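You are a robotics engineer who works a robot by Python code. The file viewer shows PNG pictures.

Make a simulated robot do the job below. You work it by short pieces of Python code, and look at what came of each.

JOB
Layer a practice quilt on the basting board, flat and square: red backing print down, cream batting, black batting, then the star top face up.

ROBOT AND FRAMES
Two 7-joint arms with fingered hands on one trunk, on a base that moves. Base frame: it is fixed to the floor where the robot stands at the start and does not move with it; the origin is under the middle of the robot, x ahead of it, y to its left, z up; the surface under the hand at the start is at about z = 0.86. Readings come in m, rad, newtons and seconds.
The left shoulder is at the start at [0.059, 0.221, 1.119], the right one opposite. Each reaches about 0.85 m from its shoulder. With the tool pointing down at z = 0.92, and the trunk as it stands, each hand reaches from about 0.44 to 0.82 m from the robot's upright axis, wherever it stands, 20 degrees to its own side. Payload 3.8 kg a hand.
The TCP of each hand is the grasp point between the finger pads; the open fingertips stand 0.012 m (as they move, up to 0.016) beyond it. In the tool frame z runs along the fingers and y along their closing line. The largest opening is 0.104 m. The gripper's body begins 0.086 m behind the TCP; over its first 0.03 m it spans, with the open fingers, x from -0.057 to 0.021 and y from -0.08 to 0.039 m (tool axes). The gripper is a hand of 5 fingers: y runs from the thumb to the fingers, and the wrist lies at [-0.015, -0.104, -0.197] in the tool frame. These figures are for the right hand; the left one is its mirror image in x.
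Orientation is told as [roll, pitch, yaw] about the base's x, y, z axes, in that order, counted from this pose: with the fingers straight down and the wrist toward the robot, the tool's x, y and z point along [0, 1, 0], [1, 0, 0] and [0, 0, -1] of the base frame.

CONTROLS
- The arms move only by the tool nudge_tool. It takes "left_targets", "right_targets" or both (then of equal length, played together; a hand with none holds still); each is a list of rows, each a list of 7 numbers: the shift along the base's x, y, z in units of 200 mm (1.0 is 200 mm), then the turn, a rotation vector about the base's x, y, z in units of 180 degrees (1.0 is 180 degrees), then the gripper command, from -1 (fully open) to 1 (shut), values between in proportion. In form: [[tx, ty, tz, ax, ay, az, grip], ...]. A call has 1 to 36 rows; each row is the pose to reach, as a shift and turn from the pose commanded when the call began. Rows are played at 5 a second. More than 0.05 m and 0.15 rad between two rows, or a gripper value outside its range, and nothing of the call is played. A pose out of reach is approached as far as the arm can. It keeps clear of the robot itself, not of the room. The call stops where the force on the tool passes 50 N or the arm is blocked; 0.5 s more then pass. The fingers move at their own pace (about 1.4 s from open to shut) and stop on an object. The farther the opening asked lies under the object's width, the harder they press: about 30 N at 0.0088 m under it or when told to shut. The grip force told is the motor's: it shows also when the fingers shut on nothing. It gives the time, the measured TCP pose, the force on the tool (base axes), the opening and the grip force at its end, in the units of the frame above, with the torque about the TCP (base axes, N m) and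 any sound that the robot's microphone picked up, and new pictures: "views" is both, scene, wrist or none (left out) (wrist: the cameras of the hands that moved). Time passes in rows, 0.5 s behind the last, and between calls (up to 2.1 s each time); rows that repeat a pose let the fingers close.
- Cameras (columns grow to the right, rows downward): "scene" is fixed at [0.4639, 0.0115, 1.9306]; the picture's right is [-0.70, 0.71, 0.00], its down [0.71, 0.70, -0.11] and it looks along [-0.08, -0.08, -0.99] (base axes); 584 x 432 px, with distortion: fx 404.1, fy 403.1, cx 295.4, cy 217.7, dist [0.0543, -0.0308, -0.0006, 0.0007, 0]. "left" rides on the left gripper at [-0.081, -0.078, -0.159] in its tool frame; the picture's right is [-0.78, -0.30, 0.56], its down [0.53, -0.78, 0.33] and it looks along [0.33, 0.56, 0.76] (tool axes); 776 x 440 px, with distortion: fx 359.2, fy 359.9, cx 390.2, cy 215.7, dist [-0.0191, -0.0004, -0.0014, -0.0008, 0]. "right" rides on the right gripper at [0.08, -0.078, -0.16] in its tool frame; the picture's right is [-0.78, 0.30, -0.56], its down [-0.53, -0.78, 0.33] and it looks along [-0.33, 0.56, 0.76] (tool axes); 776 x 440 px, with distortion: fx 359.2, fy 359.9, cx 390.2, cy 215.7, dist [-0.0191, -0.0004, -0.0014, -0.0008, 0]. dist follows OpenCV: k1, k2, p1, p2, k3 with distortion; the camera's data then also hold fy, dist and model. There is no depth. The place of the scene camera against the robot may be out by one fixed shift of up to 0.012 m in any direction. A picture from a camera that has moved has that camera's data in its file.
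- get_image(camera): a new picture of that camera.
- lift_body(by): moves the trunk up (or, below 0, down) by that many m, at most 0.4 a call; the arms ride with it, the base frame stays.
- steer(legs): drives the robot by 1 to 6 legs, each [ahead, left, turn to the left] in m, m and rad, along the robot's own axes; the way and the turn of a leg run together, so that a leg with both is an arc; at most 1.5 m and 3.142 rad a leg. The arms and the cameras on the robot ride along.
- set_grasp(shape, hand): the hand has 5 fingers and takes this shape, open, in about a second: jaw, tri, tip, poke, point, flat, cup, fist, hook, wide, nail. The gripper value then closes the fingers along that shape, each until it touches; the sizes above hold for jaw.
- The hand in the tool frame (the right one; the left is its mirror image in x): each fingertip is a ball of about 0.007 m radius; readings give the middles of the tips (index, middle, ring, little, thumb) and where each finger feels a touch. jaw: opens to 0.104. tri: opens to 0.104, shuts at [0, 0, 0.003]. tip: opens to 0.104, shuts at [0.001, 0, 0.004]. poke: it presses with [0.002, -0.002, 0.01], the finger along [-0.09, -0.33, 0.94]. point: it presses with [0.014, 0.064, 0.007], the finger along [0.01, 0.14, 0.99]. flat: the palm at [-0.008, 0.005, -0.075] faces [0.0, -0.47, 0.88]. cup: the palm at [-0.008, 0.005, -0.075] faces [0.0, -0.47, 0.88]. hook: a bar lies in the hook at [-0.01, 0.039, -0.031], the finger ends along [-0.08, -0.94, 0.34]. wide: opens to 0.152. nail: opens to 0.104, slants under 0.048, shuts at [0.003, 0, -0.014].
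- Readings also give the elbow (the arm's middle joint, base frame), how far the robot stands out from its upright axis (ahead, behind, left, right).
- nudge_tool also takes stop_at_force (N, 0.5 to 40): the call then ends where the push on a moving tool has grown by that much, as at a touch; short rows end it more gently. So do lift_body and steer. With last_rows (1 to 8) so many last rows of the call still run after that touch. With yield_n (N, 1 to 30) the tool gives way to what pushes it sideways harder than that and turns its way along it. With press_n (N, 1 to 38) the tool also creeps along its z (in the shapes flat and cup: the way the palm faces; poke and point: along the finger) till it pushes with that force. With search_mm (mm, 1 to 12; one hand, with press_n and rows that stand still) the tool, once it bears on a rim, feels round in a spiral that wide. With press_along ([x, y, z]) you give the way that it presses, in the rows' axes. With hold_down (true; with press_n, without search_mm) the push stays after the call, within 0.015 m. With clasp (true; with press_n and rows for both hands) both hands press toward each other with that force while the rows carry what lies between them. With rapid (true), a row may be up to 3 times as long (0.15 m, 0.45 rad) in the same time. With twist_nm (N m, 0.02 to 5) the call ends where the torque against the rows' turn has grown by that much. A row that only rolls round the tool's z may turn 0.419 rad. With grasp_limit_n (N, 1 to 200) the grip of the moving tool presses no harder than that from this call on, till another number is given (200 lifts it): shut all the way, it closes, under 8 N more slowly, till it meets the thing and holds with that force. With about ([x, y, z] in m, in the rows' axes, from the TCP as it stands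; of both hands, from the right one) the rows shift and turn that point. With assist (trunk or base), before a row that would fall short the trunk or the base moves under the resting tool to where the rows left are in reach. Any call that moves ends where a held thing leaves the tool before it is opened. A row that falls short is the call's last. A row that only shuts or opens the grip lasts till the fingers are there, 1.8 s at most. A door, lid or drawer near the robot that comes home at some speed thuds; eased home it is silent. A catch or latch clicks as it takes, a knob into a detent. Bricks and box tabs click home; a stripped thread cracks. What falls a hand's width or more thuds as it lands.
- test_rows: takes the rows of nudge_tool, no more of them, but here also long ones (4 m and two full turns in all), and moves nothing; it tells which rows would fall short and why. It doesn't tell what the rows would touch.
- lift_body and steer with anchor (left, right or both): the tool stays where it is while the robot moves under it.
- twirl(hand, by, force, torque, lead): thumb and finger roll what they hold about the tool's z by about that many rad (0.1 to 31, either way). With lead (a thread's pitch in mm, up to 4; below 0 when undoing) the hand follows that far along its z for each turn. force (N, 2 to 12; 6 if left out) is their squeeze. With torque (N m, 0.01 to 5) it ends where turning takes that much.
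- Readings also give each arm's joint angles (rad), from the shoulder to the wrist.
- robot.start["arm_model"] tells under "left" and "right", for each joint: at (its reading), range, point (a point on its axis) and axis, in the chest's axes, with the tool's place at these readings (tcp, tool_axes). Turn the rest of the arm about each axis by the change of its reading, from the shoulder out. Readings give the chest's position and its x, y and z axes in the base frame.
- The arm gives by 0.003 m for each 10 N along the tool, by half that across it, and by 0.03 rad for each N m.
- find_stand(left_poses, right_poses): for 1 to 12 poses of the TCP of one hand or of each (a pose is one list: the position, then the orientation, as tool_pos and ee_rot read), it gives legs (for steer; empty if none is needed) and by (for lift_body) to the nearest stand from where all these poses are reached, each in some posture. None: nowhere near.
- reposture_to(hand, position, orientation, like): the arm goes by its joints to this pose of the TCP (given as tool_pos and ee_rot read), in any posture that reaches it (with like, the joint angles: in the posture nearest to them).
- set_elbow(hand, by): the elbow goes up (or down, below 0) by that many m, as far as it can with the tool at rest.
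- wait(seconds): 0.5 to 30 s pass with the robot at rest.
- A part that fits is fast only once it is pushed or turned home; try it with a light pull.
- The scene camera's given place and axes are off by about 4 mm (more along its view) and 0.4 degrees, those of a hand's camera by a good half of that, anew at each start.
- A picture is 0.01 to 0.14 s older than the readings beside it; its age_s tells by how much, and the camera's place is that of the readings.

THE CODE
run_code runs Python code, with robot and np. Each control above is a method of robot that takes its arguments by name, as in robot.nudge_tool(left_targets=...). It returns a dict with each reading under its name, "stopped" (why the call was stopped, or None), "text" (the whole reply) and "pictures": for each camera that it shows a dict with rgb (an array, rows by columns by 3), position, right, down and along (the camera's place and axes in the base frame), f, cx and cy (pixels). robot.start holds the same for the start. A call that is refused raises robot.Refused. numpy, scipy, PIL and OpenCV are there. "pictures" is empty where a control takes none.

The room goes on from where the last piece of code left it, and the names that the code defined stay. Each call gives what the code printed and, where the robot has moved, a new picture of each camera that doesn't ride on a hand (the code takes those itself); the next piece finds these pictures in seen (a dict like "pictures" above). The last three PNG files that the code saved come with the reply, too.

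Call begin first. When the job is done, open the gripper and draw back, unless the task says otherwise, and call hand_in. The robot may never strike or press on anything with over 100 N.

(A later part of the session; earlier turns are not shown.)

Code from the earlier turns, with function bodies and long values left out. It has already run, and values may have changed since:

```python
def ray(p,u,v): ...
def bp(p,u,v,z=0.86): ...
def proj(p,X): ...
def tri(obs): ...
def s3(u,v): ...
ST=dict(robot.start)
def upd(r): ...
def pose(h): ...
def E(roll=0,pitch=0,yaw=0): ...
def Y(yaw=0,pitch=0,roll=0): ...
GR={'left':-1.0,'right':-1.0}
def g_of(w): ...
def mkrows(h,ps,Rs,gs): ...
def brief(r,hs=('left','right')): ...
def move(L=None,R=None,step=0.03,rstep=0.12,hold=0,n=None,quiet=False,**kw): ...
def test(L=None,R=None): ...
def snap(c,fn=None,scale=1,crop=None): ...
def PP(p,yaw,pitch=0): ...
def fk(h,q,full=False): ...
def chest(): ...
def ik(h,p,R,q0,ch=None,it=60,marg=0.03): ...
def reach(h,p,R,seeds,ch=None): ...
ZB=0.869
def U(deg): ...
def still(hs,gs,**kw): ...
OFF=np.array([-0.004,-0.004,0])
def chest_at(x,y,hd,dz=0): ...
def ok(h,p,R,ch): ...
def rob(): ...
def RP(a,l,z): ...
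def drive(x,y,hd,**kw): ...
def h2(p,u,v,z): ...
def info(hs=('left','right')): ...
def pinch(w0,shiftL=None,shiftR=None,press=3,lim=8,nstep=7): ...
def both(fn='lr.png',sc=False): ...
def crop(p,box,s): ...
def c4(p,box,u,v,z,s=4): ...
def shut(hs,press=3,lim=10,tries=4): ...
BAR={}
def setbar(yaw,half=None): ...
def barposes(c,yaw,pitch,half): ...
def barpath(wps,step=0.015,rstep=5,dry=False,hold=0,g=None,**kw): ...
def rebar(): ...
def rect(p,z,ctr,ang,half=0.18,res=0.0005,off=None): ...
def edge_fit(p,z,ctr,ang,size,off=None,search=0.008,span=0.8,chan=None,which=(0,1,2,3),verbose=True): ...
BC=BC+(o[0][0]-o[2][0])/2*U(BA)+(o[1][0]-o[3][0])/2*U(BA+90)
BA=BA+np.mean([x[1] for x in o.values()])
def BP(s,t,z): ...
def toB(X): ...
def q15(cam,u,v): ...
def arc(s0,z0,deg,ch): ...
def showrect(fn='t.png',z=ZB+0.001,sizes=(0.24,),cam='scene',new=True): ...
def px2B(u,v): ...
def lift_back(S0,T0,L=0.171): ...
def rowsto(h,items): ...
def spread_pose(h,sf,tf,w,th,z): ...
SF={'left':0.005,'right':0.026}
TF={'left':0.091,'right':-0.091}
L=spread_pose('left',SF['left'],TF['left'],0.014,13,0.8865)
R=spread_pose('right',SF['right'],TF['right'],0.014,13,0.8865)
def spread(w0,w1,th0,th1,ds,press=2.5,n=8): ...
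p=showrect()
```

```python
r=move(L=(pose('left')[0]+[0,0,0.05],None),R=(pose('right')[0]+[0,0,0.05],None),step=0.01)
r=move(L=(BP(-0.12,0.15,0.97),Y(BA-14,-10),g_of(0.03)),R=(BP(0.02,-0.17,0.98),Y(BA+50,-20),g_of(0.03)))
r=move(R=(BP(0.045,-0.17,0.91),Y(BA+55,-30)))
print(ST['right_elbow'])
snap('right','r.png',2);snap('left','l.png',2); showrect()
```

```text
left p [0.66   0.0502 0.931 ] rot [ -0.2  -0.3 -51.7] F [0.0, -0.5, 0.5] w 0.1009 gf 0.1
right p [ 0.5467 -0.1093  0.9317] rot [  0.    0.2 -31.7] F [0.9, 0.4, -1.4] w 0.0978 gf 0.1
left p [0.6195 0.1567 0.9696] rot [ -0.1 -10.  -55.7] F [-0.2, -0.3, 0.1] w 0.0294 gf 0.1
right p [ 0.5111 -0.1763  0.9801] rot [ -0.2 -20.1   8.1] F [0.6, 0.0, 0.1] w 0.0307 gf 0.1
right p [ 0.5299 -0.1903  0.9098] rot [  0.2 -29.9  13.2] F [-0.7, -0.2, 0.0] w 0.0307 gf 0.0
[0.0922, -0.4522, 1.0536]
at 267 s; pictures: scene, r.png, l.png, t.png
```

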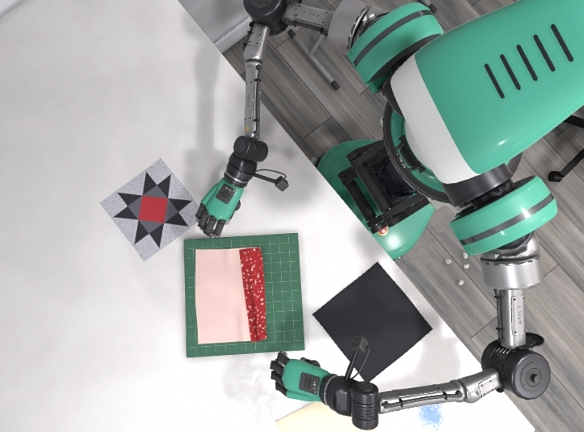

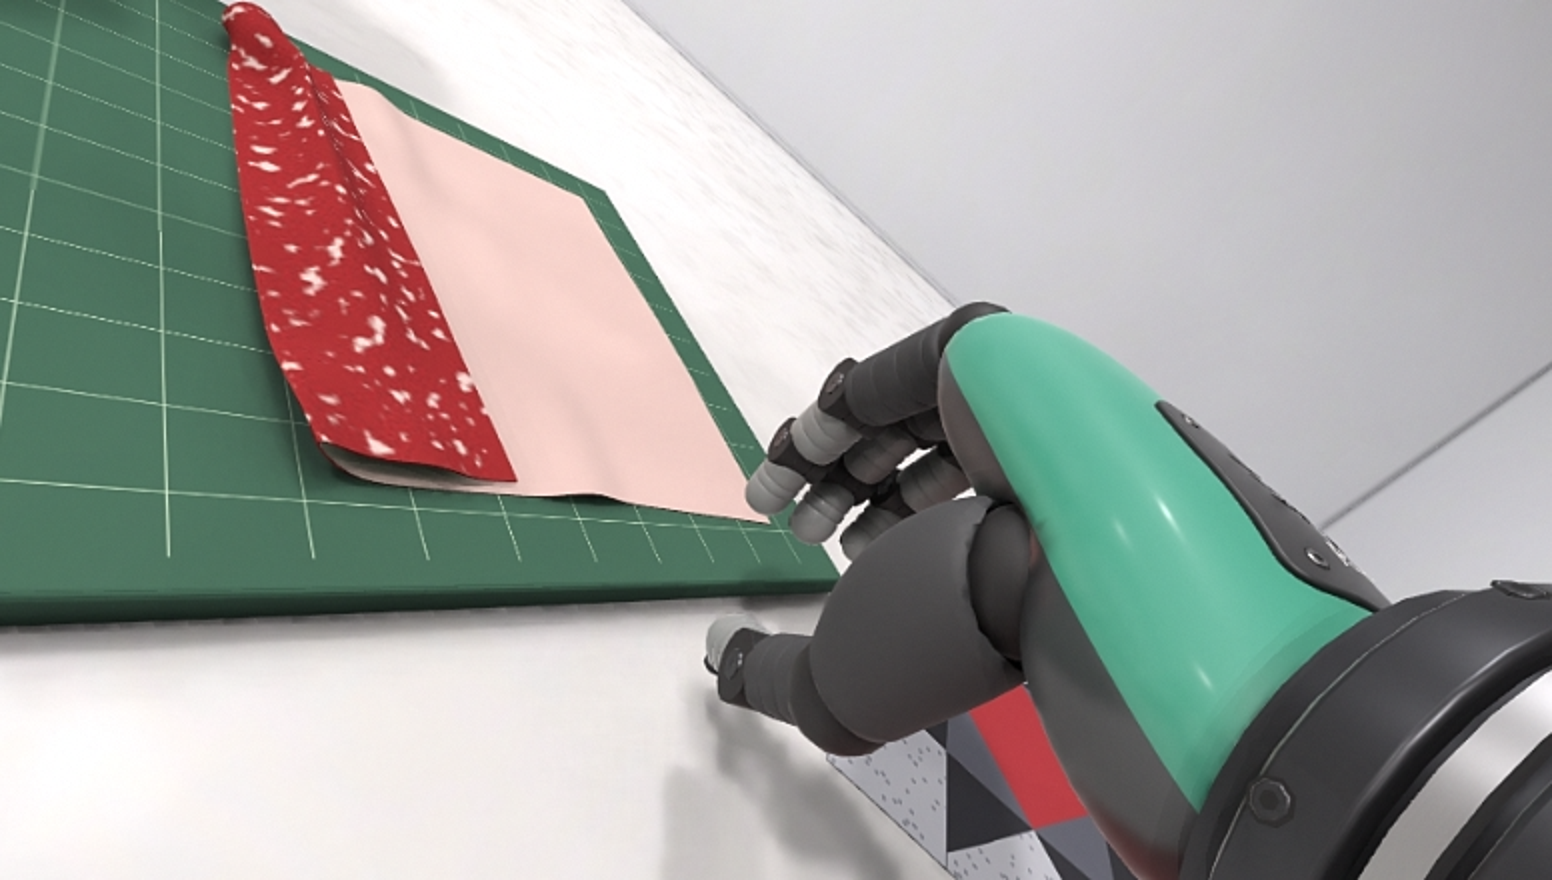

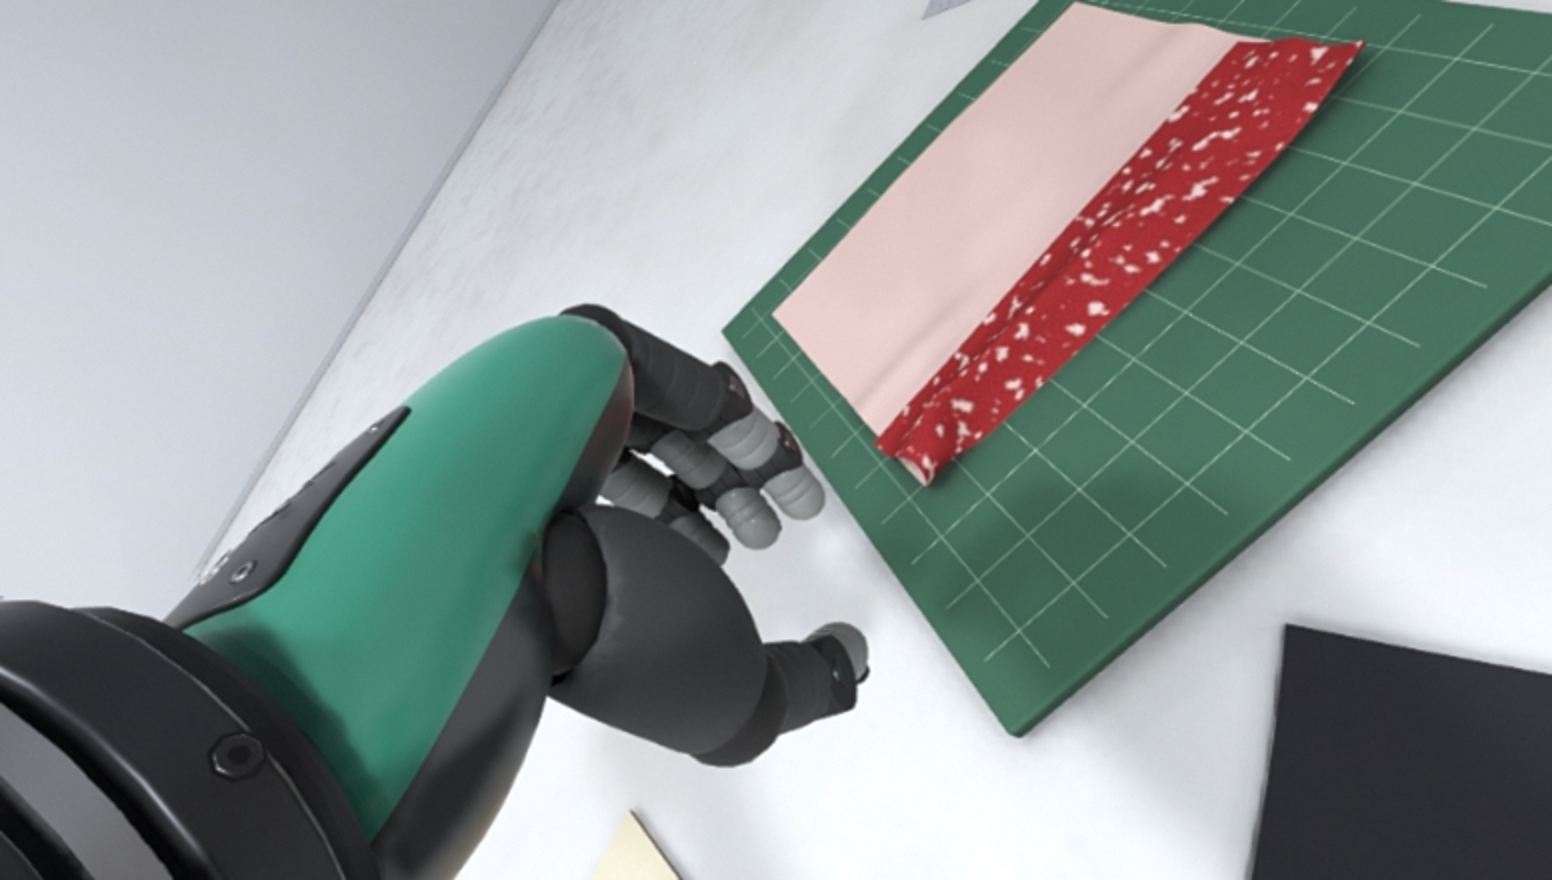

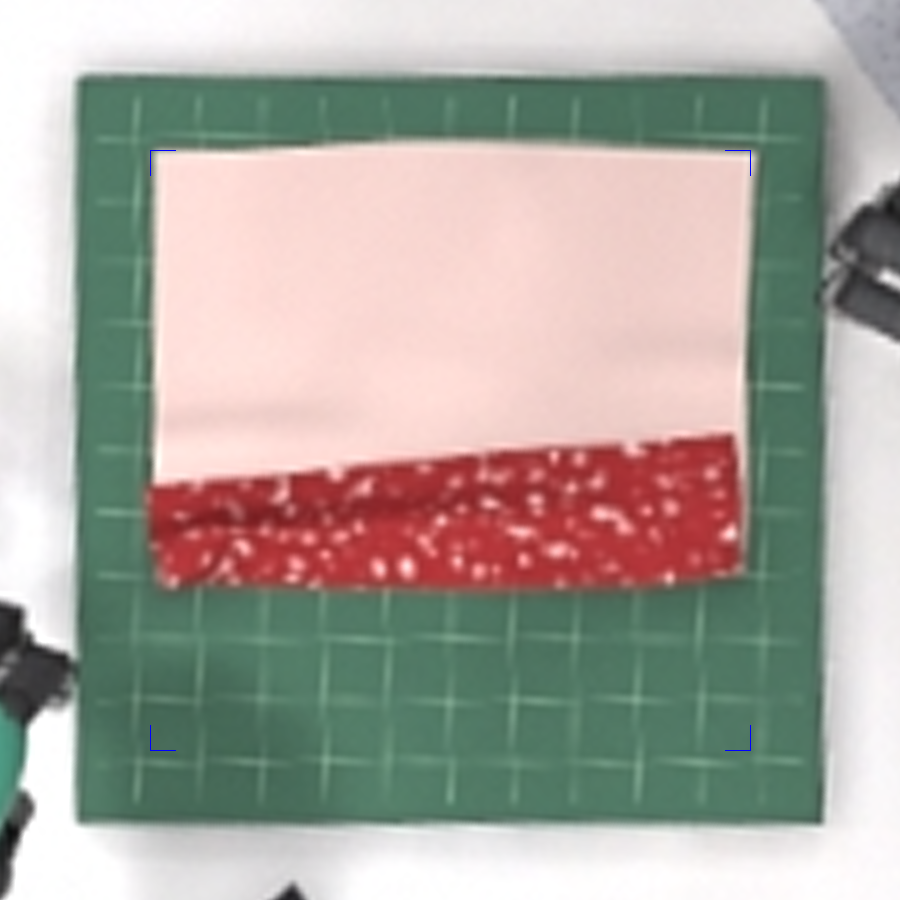

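```python
def down(h,zmin,f=2.0):
    p,R=pose(h); t=([p[0],p[1],zmin],None)
    r=move(**{('L' if h=='left' else 'R'):t},step=0.0015,stop_at_force=f,quiet=True)
    return r
toe=12; w0=0.062
sP=0.120-0.007-(w0/2+0.0075)
L=(BP(sP,0.093,0.89),Y(BA-toe),g_of(w0)); R=(BP(sP,-0.096,0.89),Y(BA+toe),g_of(w0))
test(L=L,R=R)
r=move(R=(BP(0.045,-0.16,0.95),Y(BA+40,-10)))
r=move(L=(L[0]+[0,0,0.04],)+L[1:],R=(R[0]+[0,0,0.04],)+R[1:],step=0.02)
r=move(L=L,R=R,step=0.01,hold=1); info()
both('a.png')
```

```text
every row is in reach
left fingertips at the last pose, as now bent (base frame): [[0.735, -0.036, 0.886], [0.749, -0.026, 0.886], [0.762, -0.017, 0.89], [0.776, -0.011, 0.902], [0.714, 0.004, 0.887]]
right fingertips at the last pose, as now bent (base frame): [[0.622, -0.163, 0.886], [0.614, -0.178, 0.886], [0.606, -0.193, 0.89], [0.601, -0.207, 0.902], [0.58, -0.146, 0.887]]
right p [ 0.5355 -0.1847  0.9506] rot [-0.1 -9.9 -1.8] F [0.8, -0.2, 0.0] w 0.0307 gf 0.0
left p [ 0.7262 -0.0146  0.9297] rot [  0.1   0.3 -54. ] F [-0.2, 0.5, -0.5] w 0.0615 gf 0.1
right p [ 0.6011 -0.1569  0.9288] rot [  0.1  -0.3 -29.6] F [-0.6, -0.6, -0.7] w 0.0603 gf 0.0
left p [ 0.7268 -0.0152  0.89  ] rot [  0.1   0.3 -54. ] F [0.2, 0.0, -0.3] w 0.0615 gf 0.0
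right p [ 0.6009 -0.1557  0.8905] rot [  0.1   0.1 -29.9] F [0.2, -0.5, 0.3] w 0.0603 gf 0.2
left w 0.0615 gf 0.0 idx [-0.0059, 0.0375, 0.004] mid [0.0117, 0.0382, 0.0044] th [-0.0002, -0.0389, 0.0033] elb [0.3955, 0.2492, 1.0573]
right w 0.0603 gf 0.2 idx [0.0062, 0.0375, 0.0036] mid [-0.0106, 0.0373, 0.0043] th [0.0011, -0.0392, 0.0031] elb [0.2448, -0.3278, 1.077]
at 273 s; pictures: scene, a.png
```

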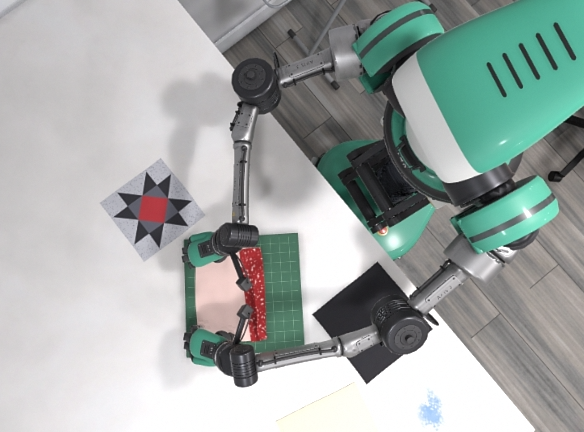

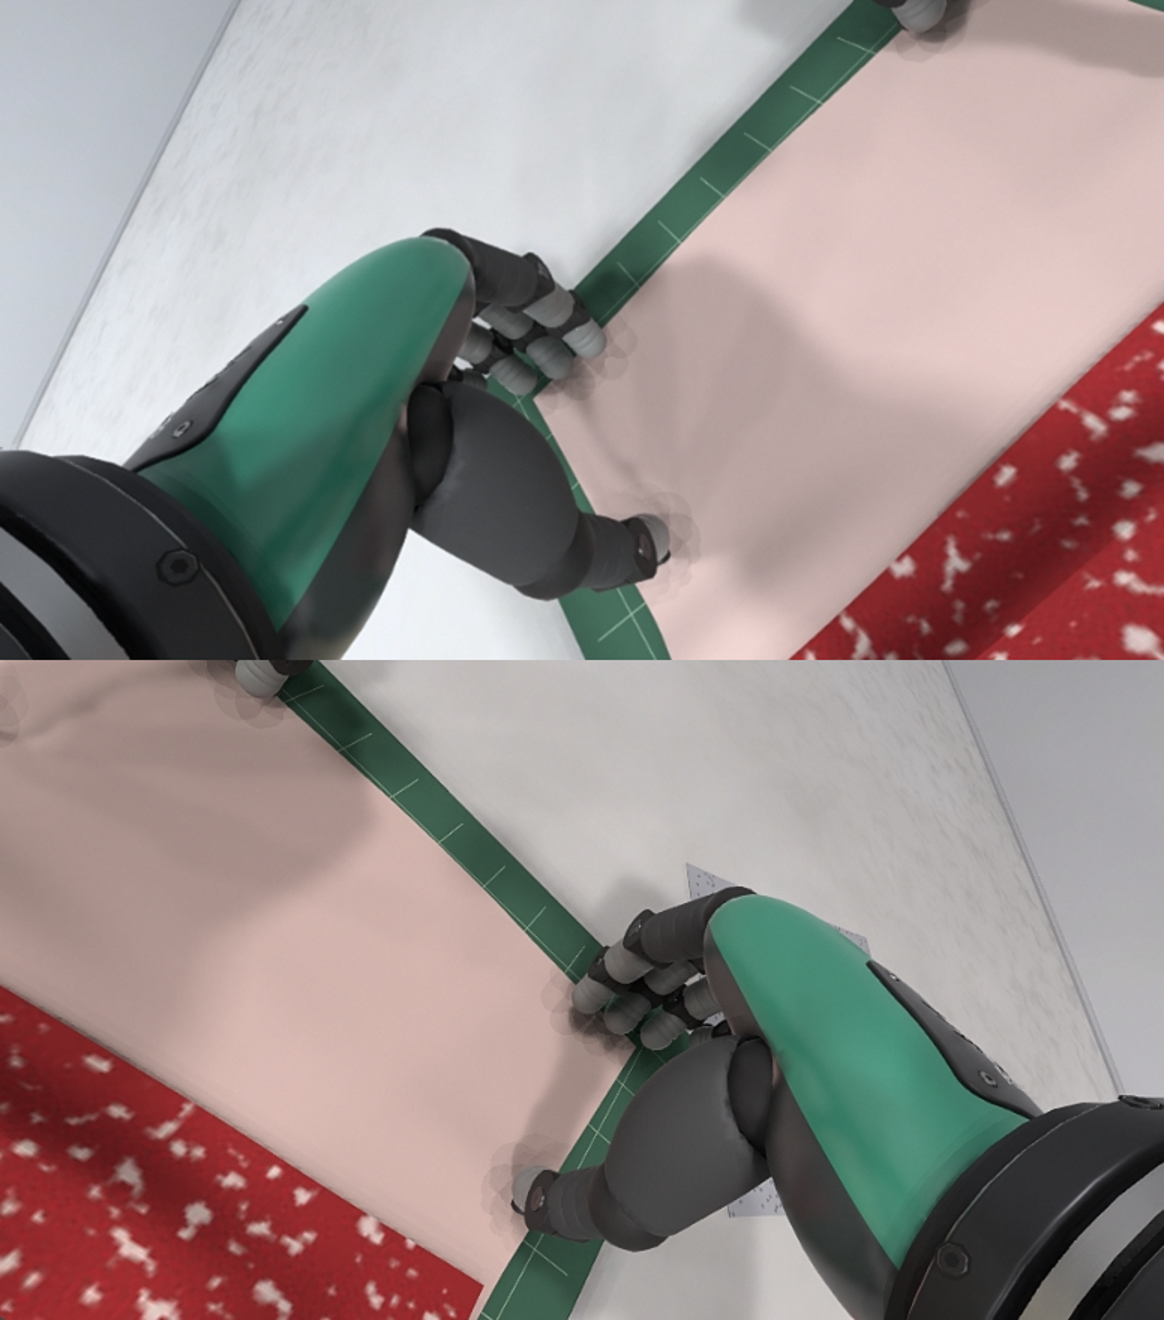

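```python
r=move(L=(BP(sP-0.002,0.093,0.886),Y(BA-toe)),R=(BP(sP-0.002,-0.094,0.886),Y(BA+toe)),step=0.003)
down('left',0.877,2.5); down('right',0.877,2.5); info()
shut(['left','right'],press=3,lim=8)
both('b.png')
setbar(BA); BAR['half']-=0.0015
barpath([dict(c=BAR['c']-0.008*U(BA)+[0,0,0.04])],step=0.006); info()
both('c.png')
```

```text
left p [ 0.725  -0.0148  0.8866] rot [  0.2  -0.3 -53.5] F [0.0, 0.6, -0.1] w 0.0615 gf 0.1
right p [ 0.6019 -0.1551  0.8857] rot [  0.1   0.1 -29.9] F [0.8, -0.1, 0.2] w 0.0603 gf 0.1
STOPPED: stopped in row 6 (left hand): the force on the tool changed by as much as was asked; the commanded pose now lies on the row's line, as far along as the tool got
left p [ 0.7264 -0.015   0.8828] rot [  0.2  -0.3 -53.5] F [0.0, 1.1, 0.8] w 0.0624 gf 0.0
STOPPED: stopped in row 6 (right hand): the force on the tool changed by as much as was asked; the commanded pose now lies on the row's line, as far along as the tool got
right p [ 0.6008 -0.1541  0.8819] rot [  0.1  -0.1 -29.9] F [0.0, 0.2, 3.0] w 0.0603 gf 0.1
left w 0.062 gf 0.0 idx [-0.0059, 0.0375, 0.004] mid [0.0117, 0.0382, 0.0044] th [-0.0002, -0.0389, 0.0033] elb [0.399, 0.2516, 1.0511]
right w 0.0603 gf 0.1 idx [0.0062, 0.0375, 0.0036] mid [-0.0106, 0.0373, 0.0043] th [0.0011, -0.0392, 0.0031] elb [0.2487, -0.3231, 1.0707]
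shut None [(0.0, 6.4, 0.8846), (0.0, 4.9, 0.8833)]
shut None [(0.0, 7.7, 0.8843), (0.0, 8.6, 0.8854)]
left w 0.0 gf 7.7 idx [-0.0055, 0.0042, 0.0044] mid [0.0108, 0.0041, 0.0048] th [0.0005, -0.0115, 0.0043] elb [0.3977, 0.252, 1.0504]
right w 0.0 gf 8.6 idx [0.0054, 0.0019, 0.0036] mid [-0.011, 0.0046, 0.0035] th [0.0009, -0.0047, 0.003] elb [0.2445, -0.3234, 1.0736]
[ 0.6629 -0.0838  0.8848] 0.09313165412468523 -41.77914780781058
left p [ 0.7187 -0.0095  0.9245] rot [  0.2  -0.5 -53.4] F [0.0, -0.5, -0.2] w 0.0 gf 7.4
right p [ 0.5959 -0.1466  0.9213] rot [  0.1   0.1 -29.9] F [-1.1, -0.1, 0.6] w 0.0 gf 7.6
elbows [0.3955, 0.2654, 1.0643] [0.2494, -0.3222, 1.0865]
left w 0.0 gf 7.4 idx [-0.0055, 0.0042, 0.0044] mid [0.0108, 0.0041, 0.0048] th [0.0001, -0.0113, 0.0038] elb [0.3955, 0.2654, 1.0643]
right w 0.0 gf 7.6 idx [0.0061, 0.0009, 0.0031] mid [-0.011, 0.0046, 0.0035] th [-0.0003, -0.0047, 0.0035] elb [0.2494, -0.3222, 1.0865]
at 284 s; pictures: scene, b.png, c.png
```

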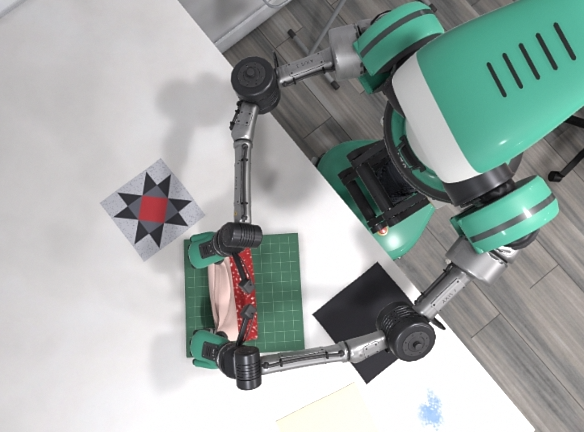

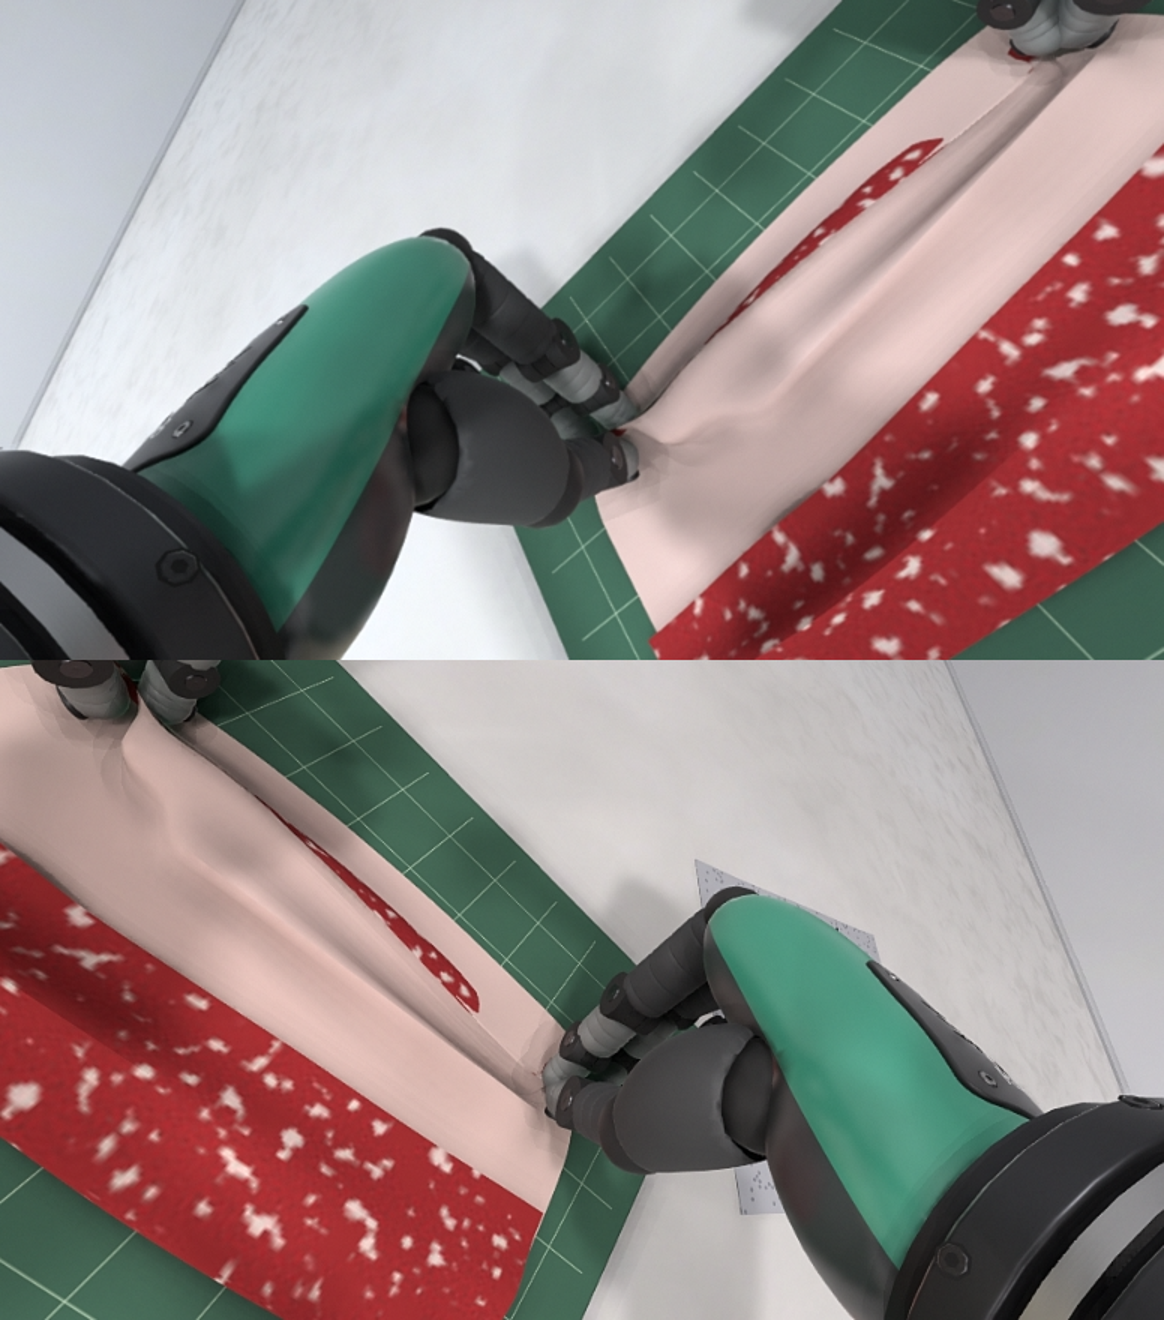

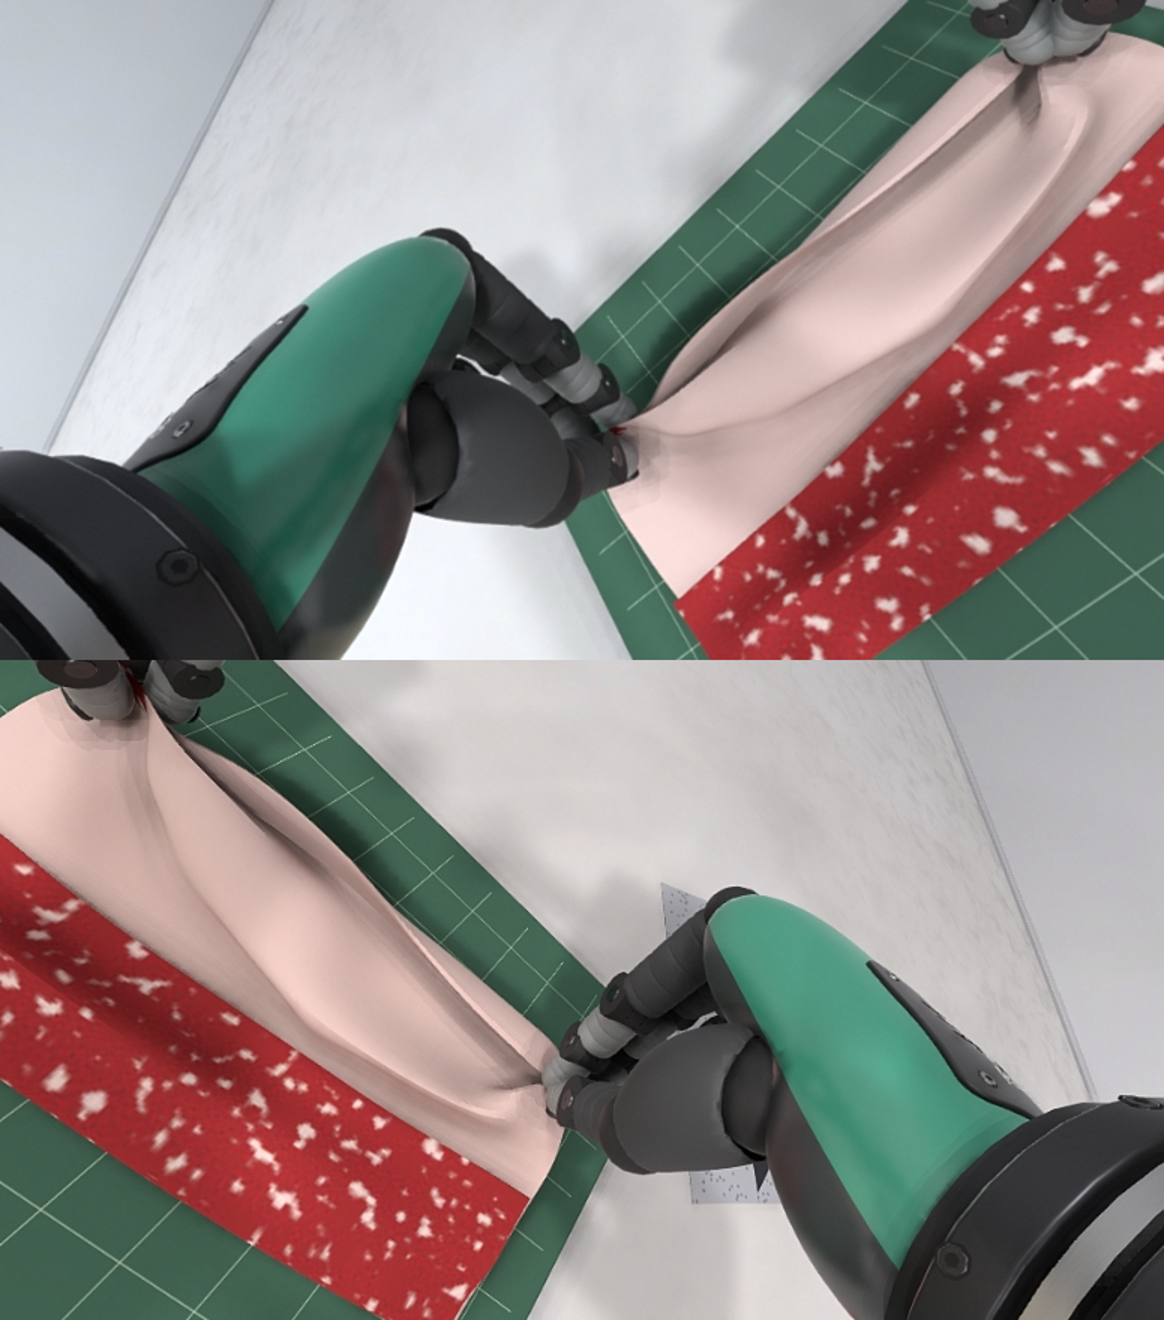

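```python
barpath([dict(c=BP(0.035,0,0.97)),dict(c=BP(0.0,0,1.01)),dict(c=BP(-0.02,0,1.04))],step=0.007); info()
both('b.png')
barpath([dict(c=BP(-0.05,0,1.08))],step=0.007,hold=3); info()
both('c.png',True)
```

```text
left p [0.6563 0.0457 1.0381] rot [  0.2  -0.3 -53.6] F [-0.1, 0.6, 0.5] w 0.0 gf 8.2
right p [ 0.5339 -0.0894  1.0425] rot [  0.1   0.1 -29.9] F [0.1, 0.6, 0.5] w 0.0 gf 7.4
elbows [0.3869, 0.3387, 1.0928] [0.2589, -0.3102, 1.1423]
left w 0.0 gf 8.2 idx [-0.0063, 0.0048, 0.0054] mid [0.0108, 0.0041, 0.0048] th [-0.0006, -0.0094, 0.0041] elb [0.3869, 0.3387, 1.0928]
right w 0.0 gf 7.4 idx [0.0061, 0.0009, 0.0031] mid [-0.011, 0.0046, 0.0035] th [-0.0003, -0.0047, 0.0035] elb [0.2589, -0.3102, 1.1423]
left p [0.6326 0.0659 1.0812] rot [  0.2  -0.3 -53.6] F [0.5, 0.0, 0.2] w 0.0 gf 8.5
right p [ 0.5104 -0.0719  1.0787] rot [  0.1   0.1 -29.9] F [-0.1, 0.4, 0.4] w 0.0 gf 8.6
elbows [0.3806, 0.3594, 1.1067] [0.2515, -0.3079, 1.1894]
left w 0.0 gf 8.5 idx [-0.0063, 0.0048, 0.0054] mid [0.0108, 0.0041, 0.0048] th [-0.0006, -0.0094, 0.0041] elb [0.3806, 0.3594, 1.1067]
right w 0.0 gf 8.6 idx [0.0061, 0.0009, 0.0031] mid [-0.011, 0.0046, 0.0035] th [-0.0003, -0.0047, 0.0035] elb [0.2515, -0.3079, 1.1894]
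at 296 s; pictures: scene, b.png, c.png, s.png
```

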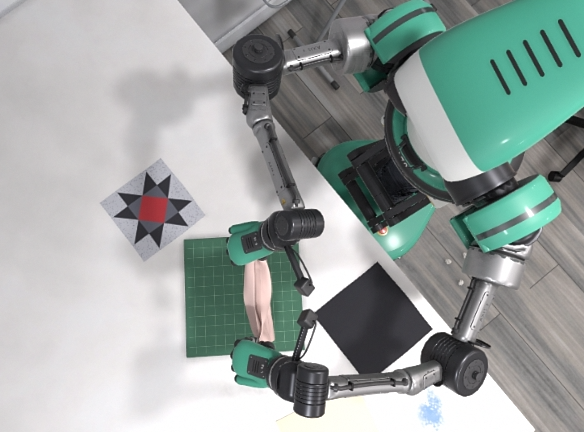

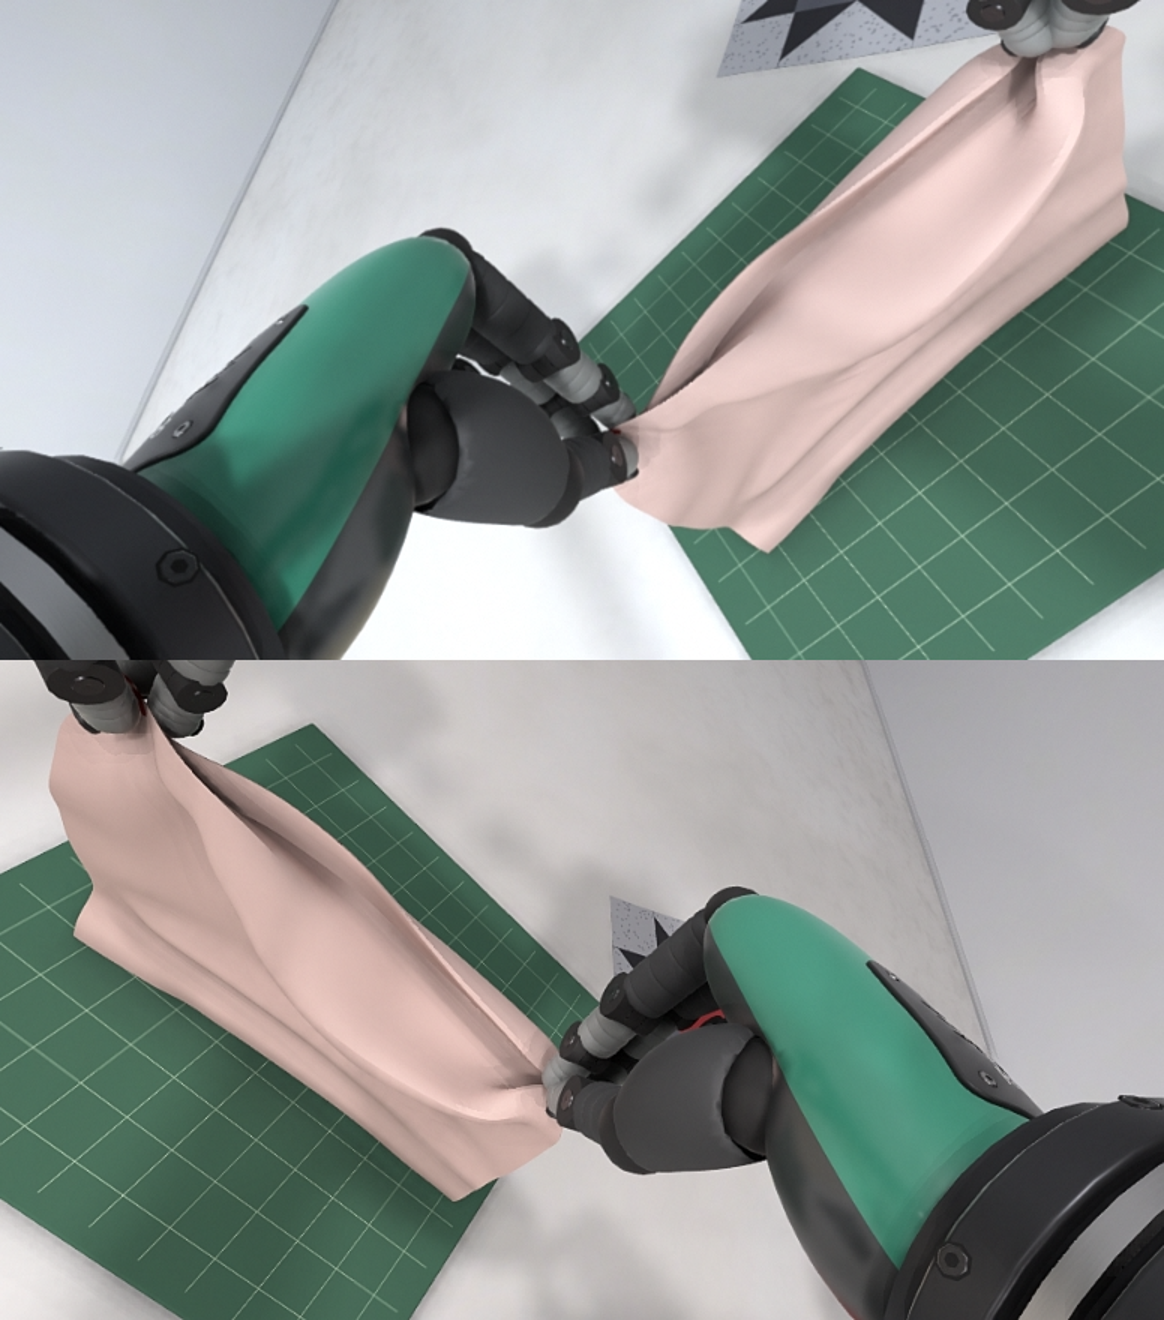

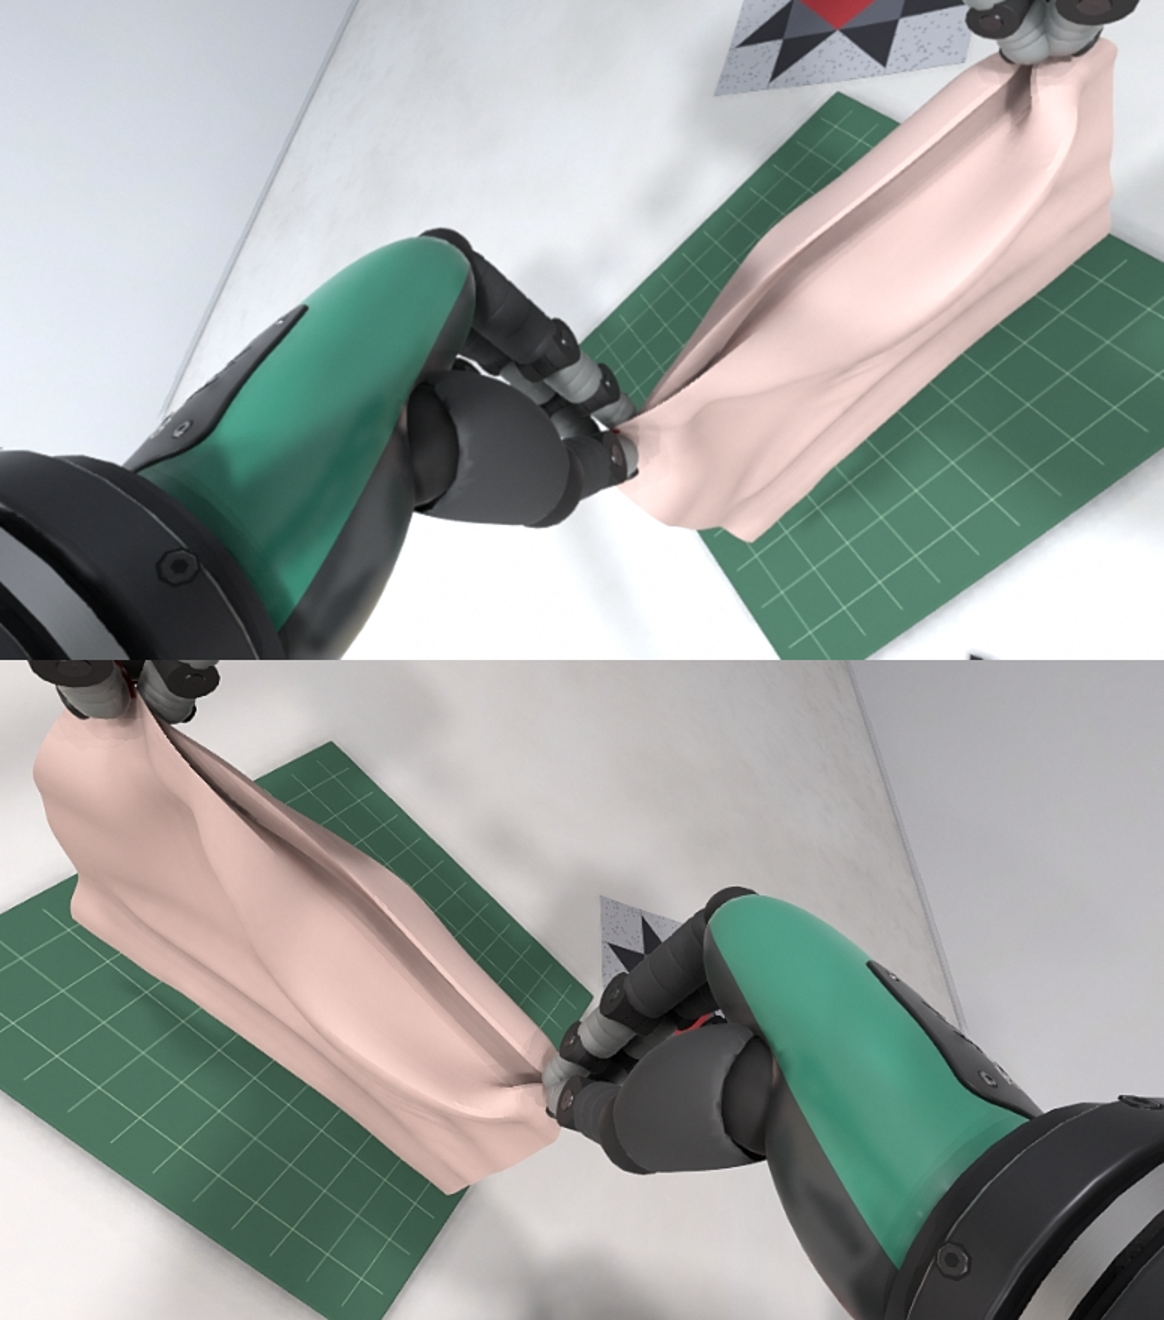

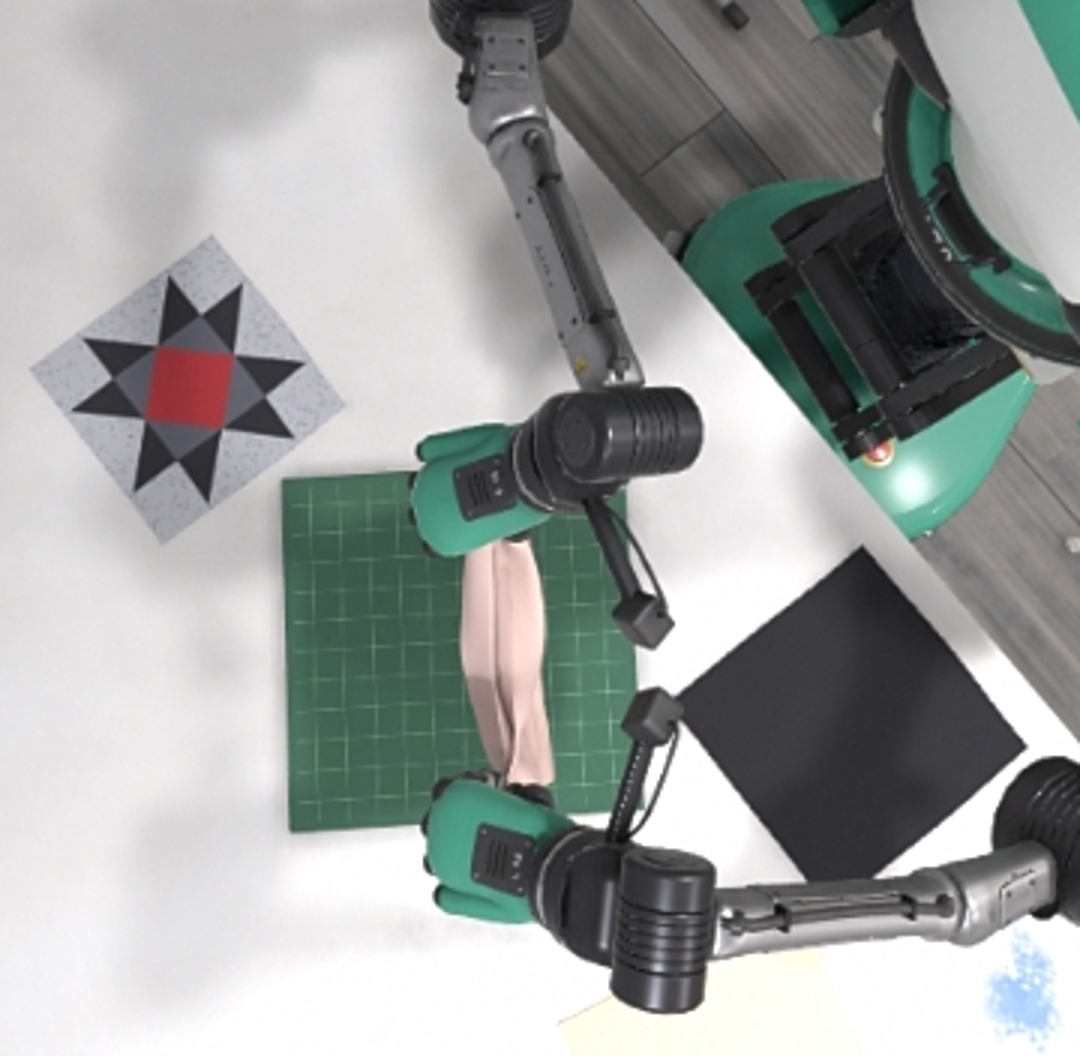

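```python
for nm,l,r_ in [('bot L',(752,542),(72,915)),('bot R',(1110,234),(450,1194))]:
    print(nm,toB(tri([q15('left',*l),q15('right',*r_)])))
print('board FR',toB(tri([q15('left',838,92),q15('right',595,1000)])))
```

```text
bot L [-0.0803  0.1056  0.9292]
bot R [-0.0726 -0.1191  0.9337]
board FR [ 0.1496 -0.149   0.8657]
at 296 s; pictures: none, as the robot has not moved
```

```python
T0=0.005;S0=-0.128
W=[dict(c=BP(-0.103,T0,1.05))]
barpath(W,step=0.008,hold=4)
W=[dict(c=BP(-0.103,T0,1.02))]
for dg,ch in [(15,0.142),(28,0.138),(45,0.136),(60,0.139)]:
    W.append(dict(c=BP(S0+ch*np.sin(np.radians(dg)),T0,ZB+ch*np.cos(np.radians(dg)))))
barpath(W,step=0.007)
both('b.png'); showrect()
```

```text
left p [0.5966 0.1063 1.049 ] rot [  0.2  -0.3 -53.6] F [-0.5, -0.7, -0.2] w 0.0 gf 8.6
right p [ 0.4754 -0.0302  1.052 ] rot [ -0.1  -0.4 -30. ] F [-1.9, 0.5, 0.1] w 0.0 gf 8.1
elbows [0.3505, 0.4145, 1.0905] [0.2519, -0.2958, 1.207]
left p [0.6677 0.041  0.938 ] rot [  0.2  -0.3 -53.6] F [-0.5, -0.3, 0.0] w 0.0 gf 8.1
right p [ 0.5454 -0.0944  0.9356] rot [  0.1   0.1 -30. ] F [0.3, -0.4, 0.7] w 0.0 gf 8.2
elbows [0.3767, 0.3463, 1.0493] [0.2497, -0.321, 1.1482]
at 304 s; pictures: scene, b.png, t.png
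```

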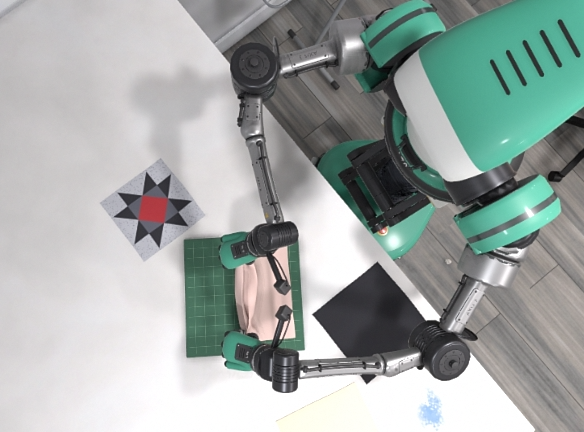

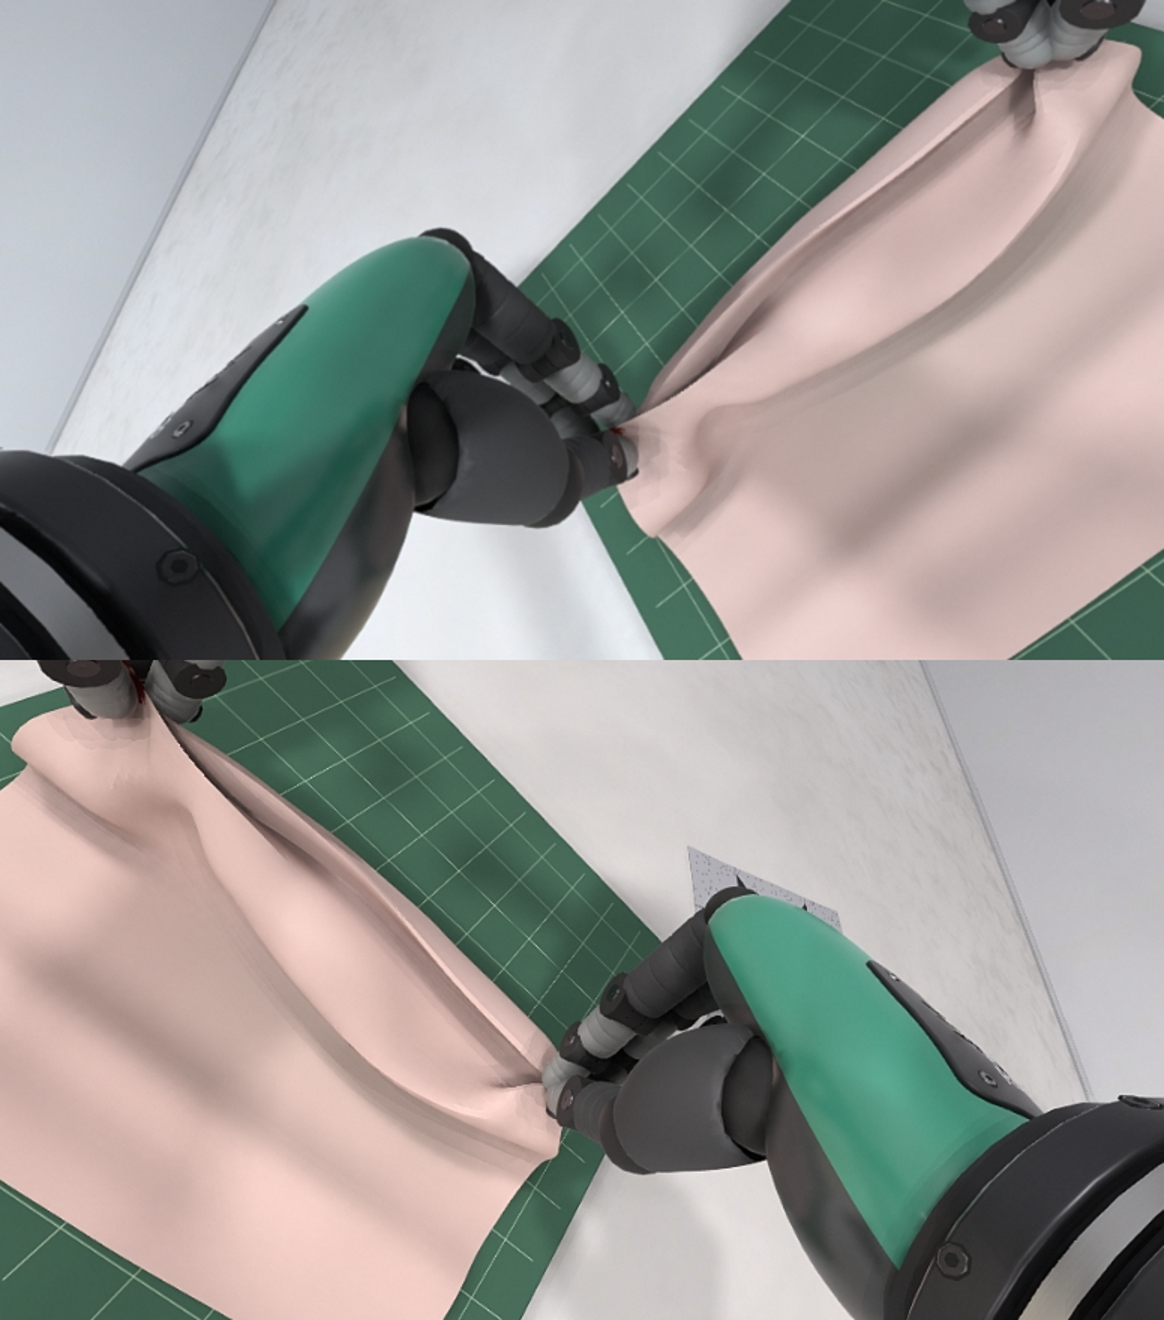

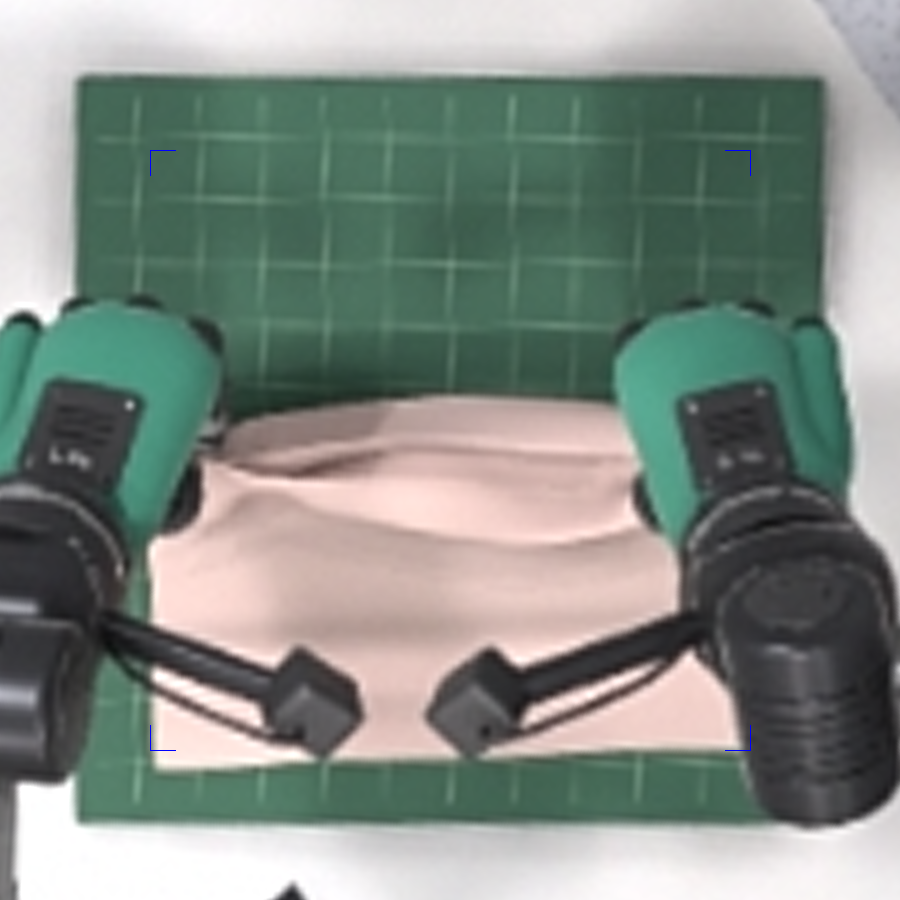

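```python
barpath([dict(c=BP(0.010,0.004,0.922),yaw=BA-1),dict(c=BP(0.024,0.003,0.908),yaw=BA-1.5)],step=0.005)
both('b.png'); p=showrect()
```

```text
left p [0.6947 0.0174 0.9076] rot [  0.   -0.6 -55. ] F [0.2, -0.3, -0.1] w 0.0 gf 8.4
right p [ 0.5671 -0.1165  0.9087] rot [  0.3  -0.3 -31.3] F [-0.5, -0.2, -1.0] w 0.0 gf 8.0
elbows [0.3854, 0.311, 1.0457] [0.2518, -0.3211, 1.1377]
at 306 s; pictures: scene, b.png, t.png
```

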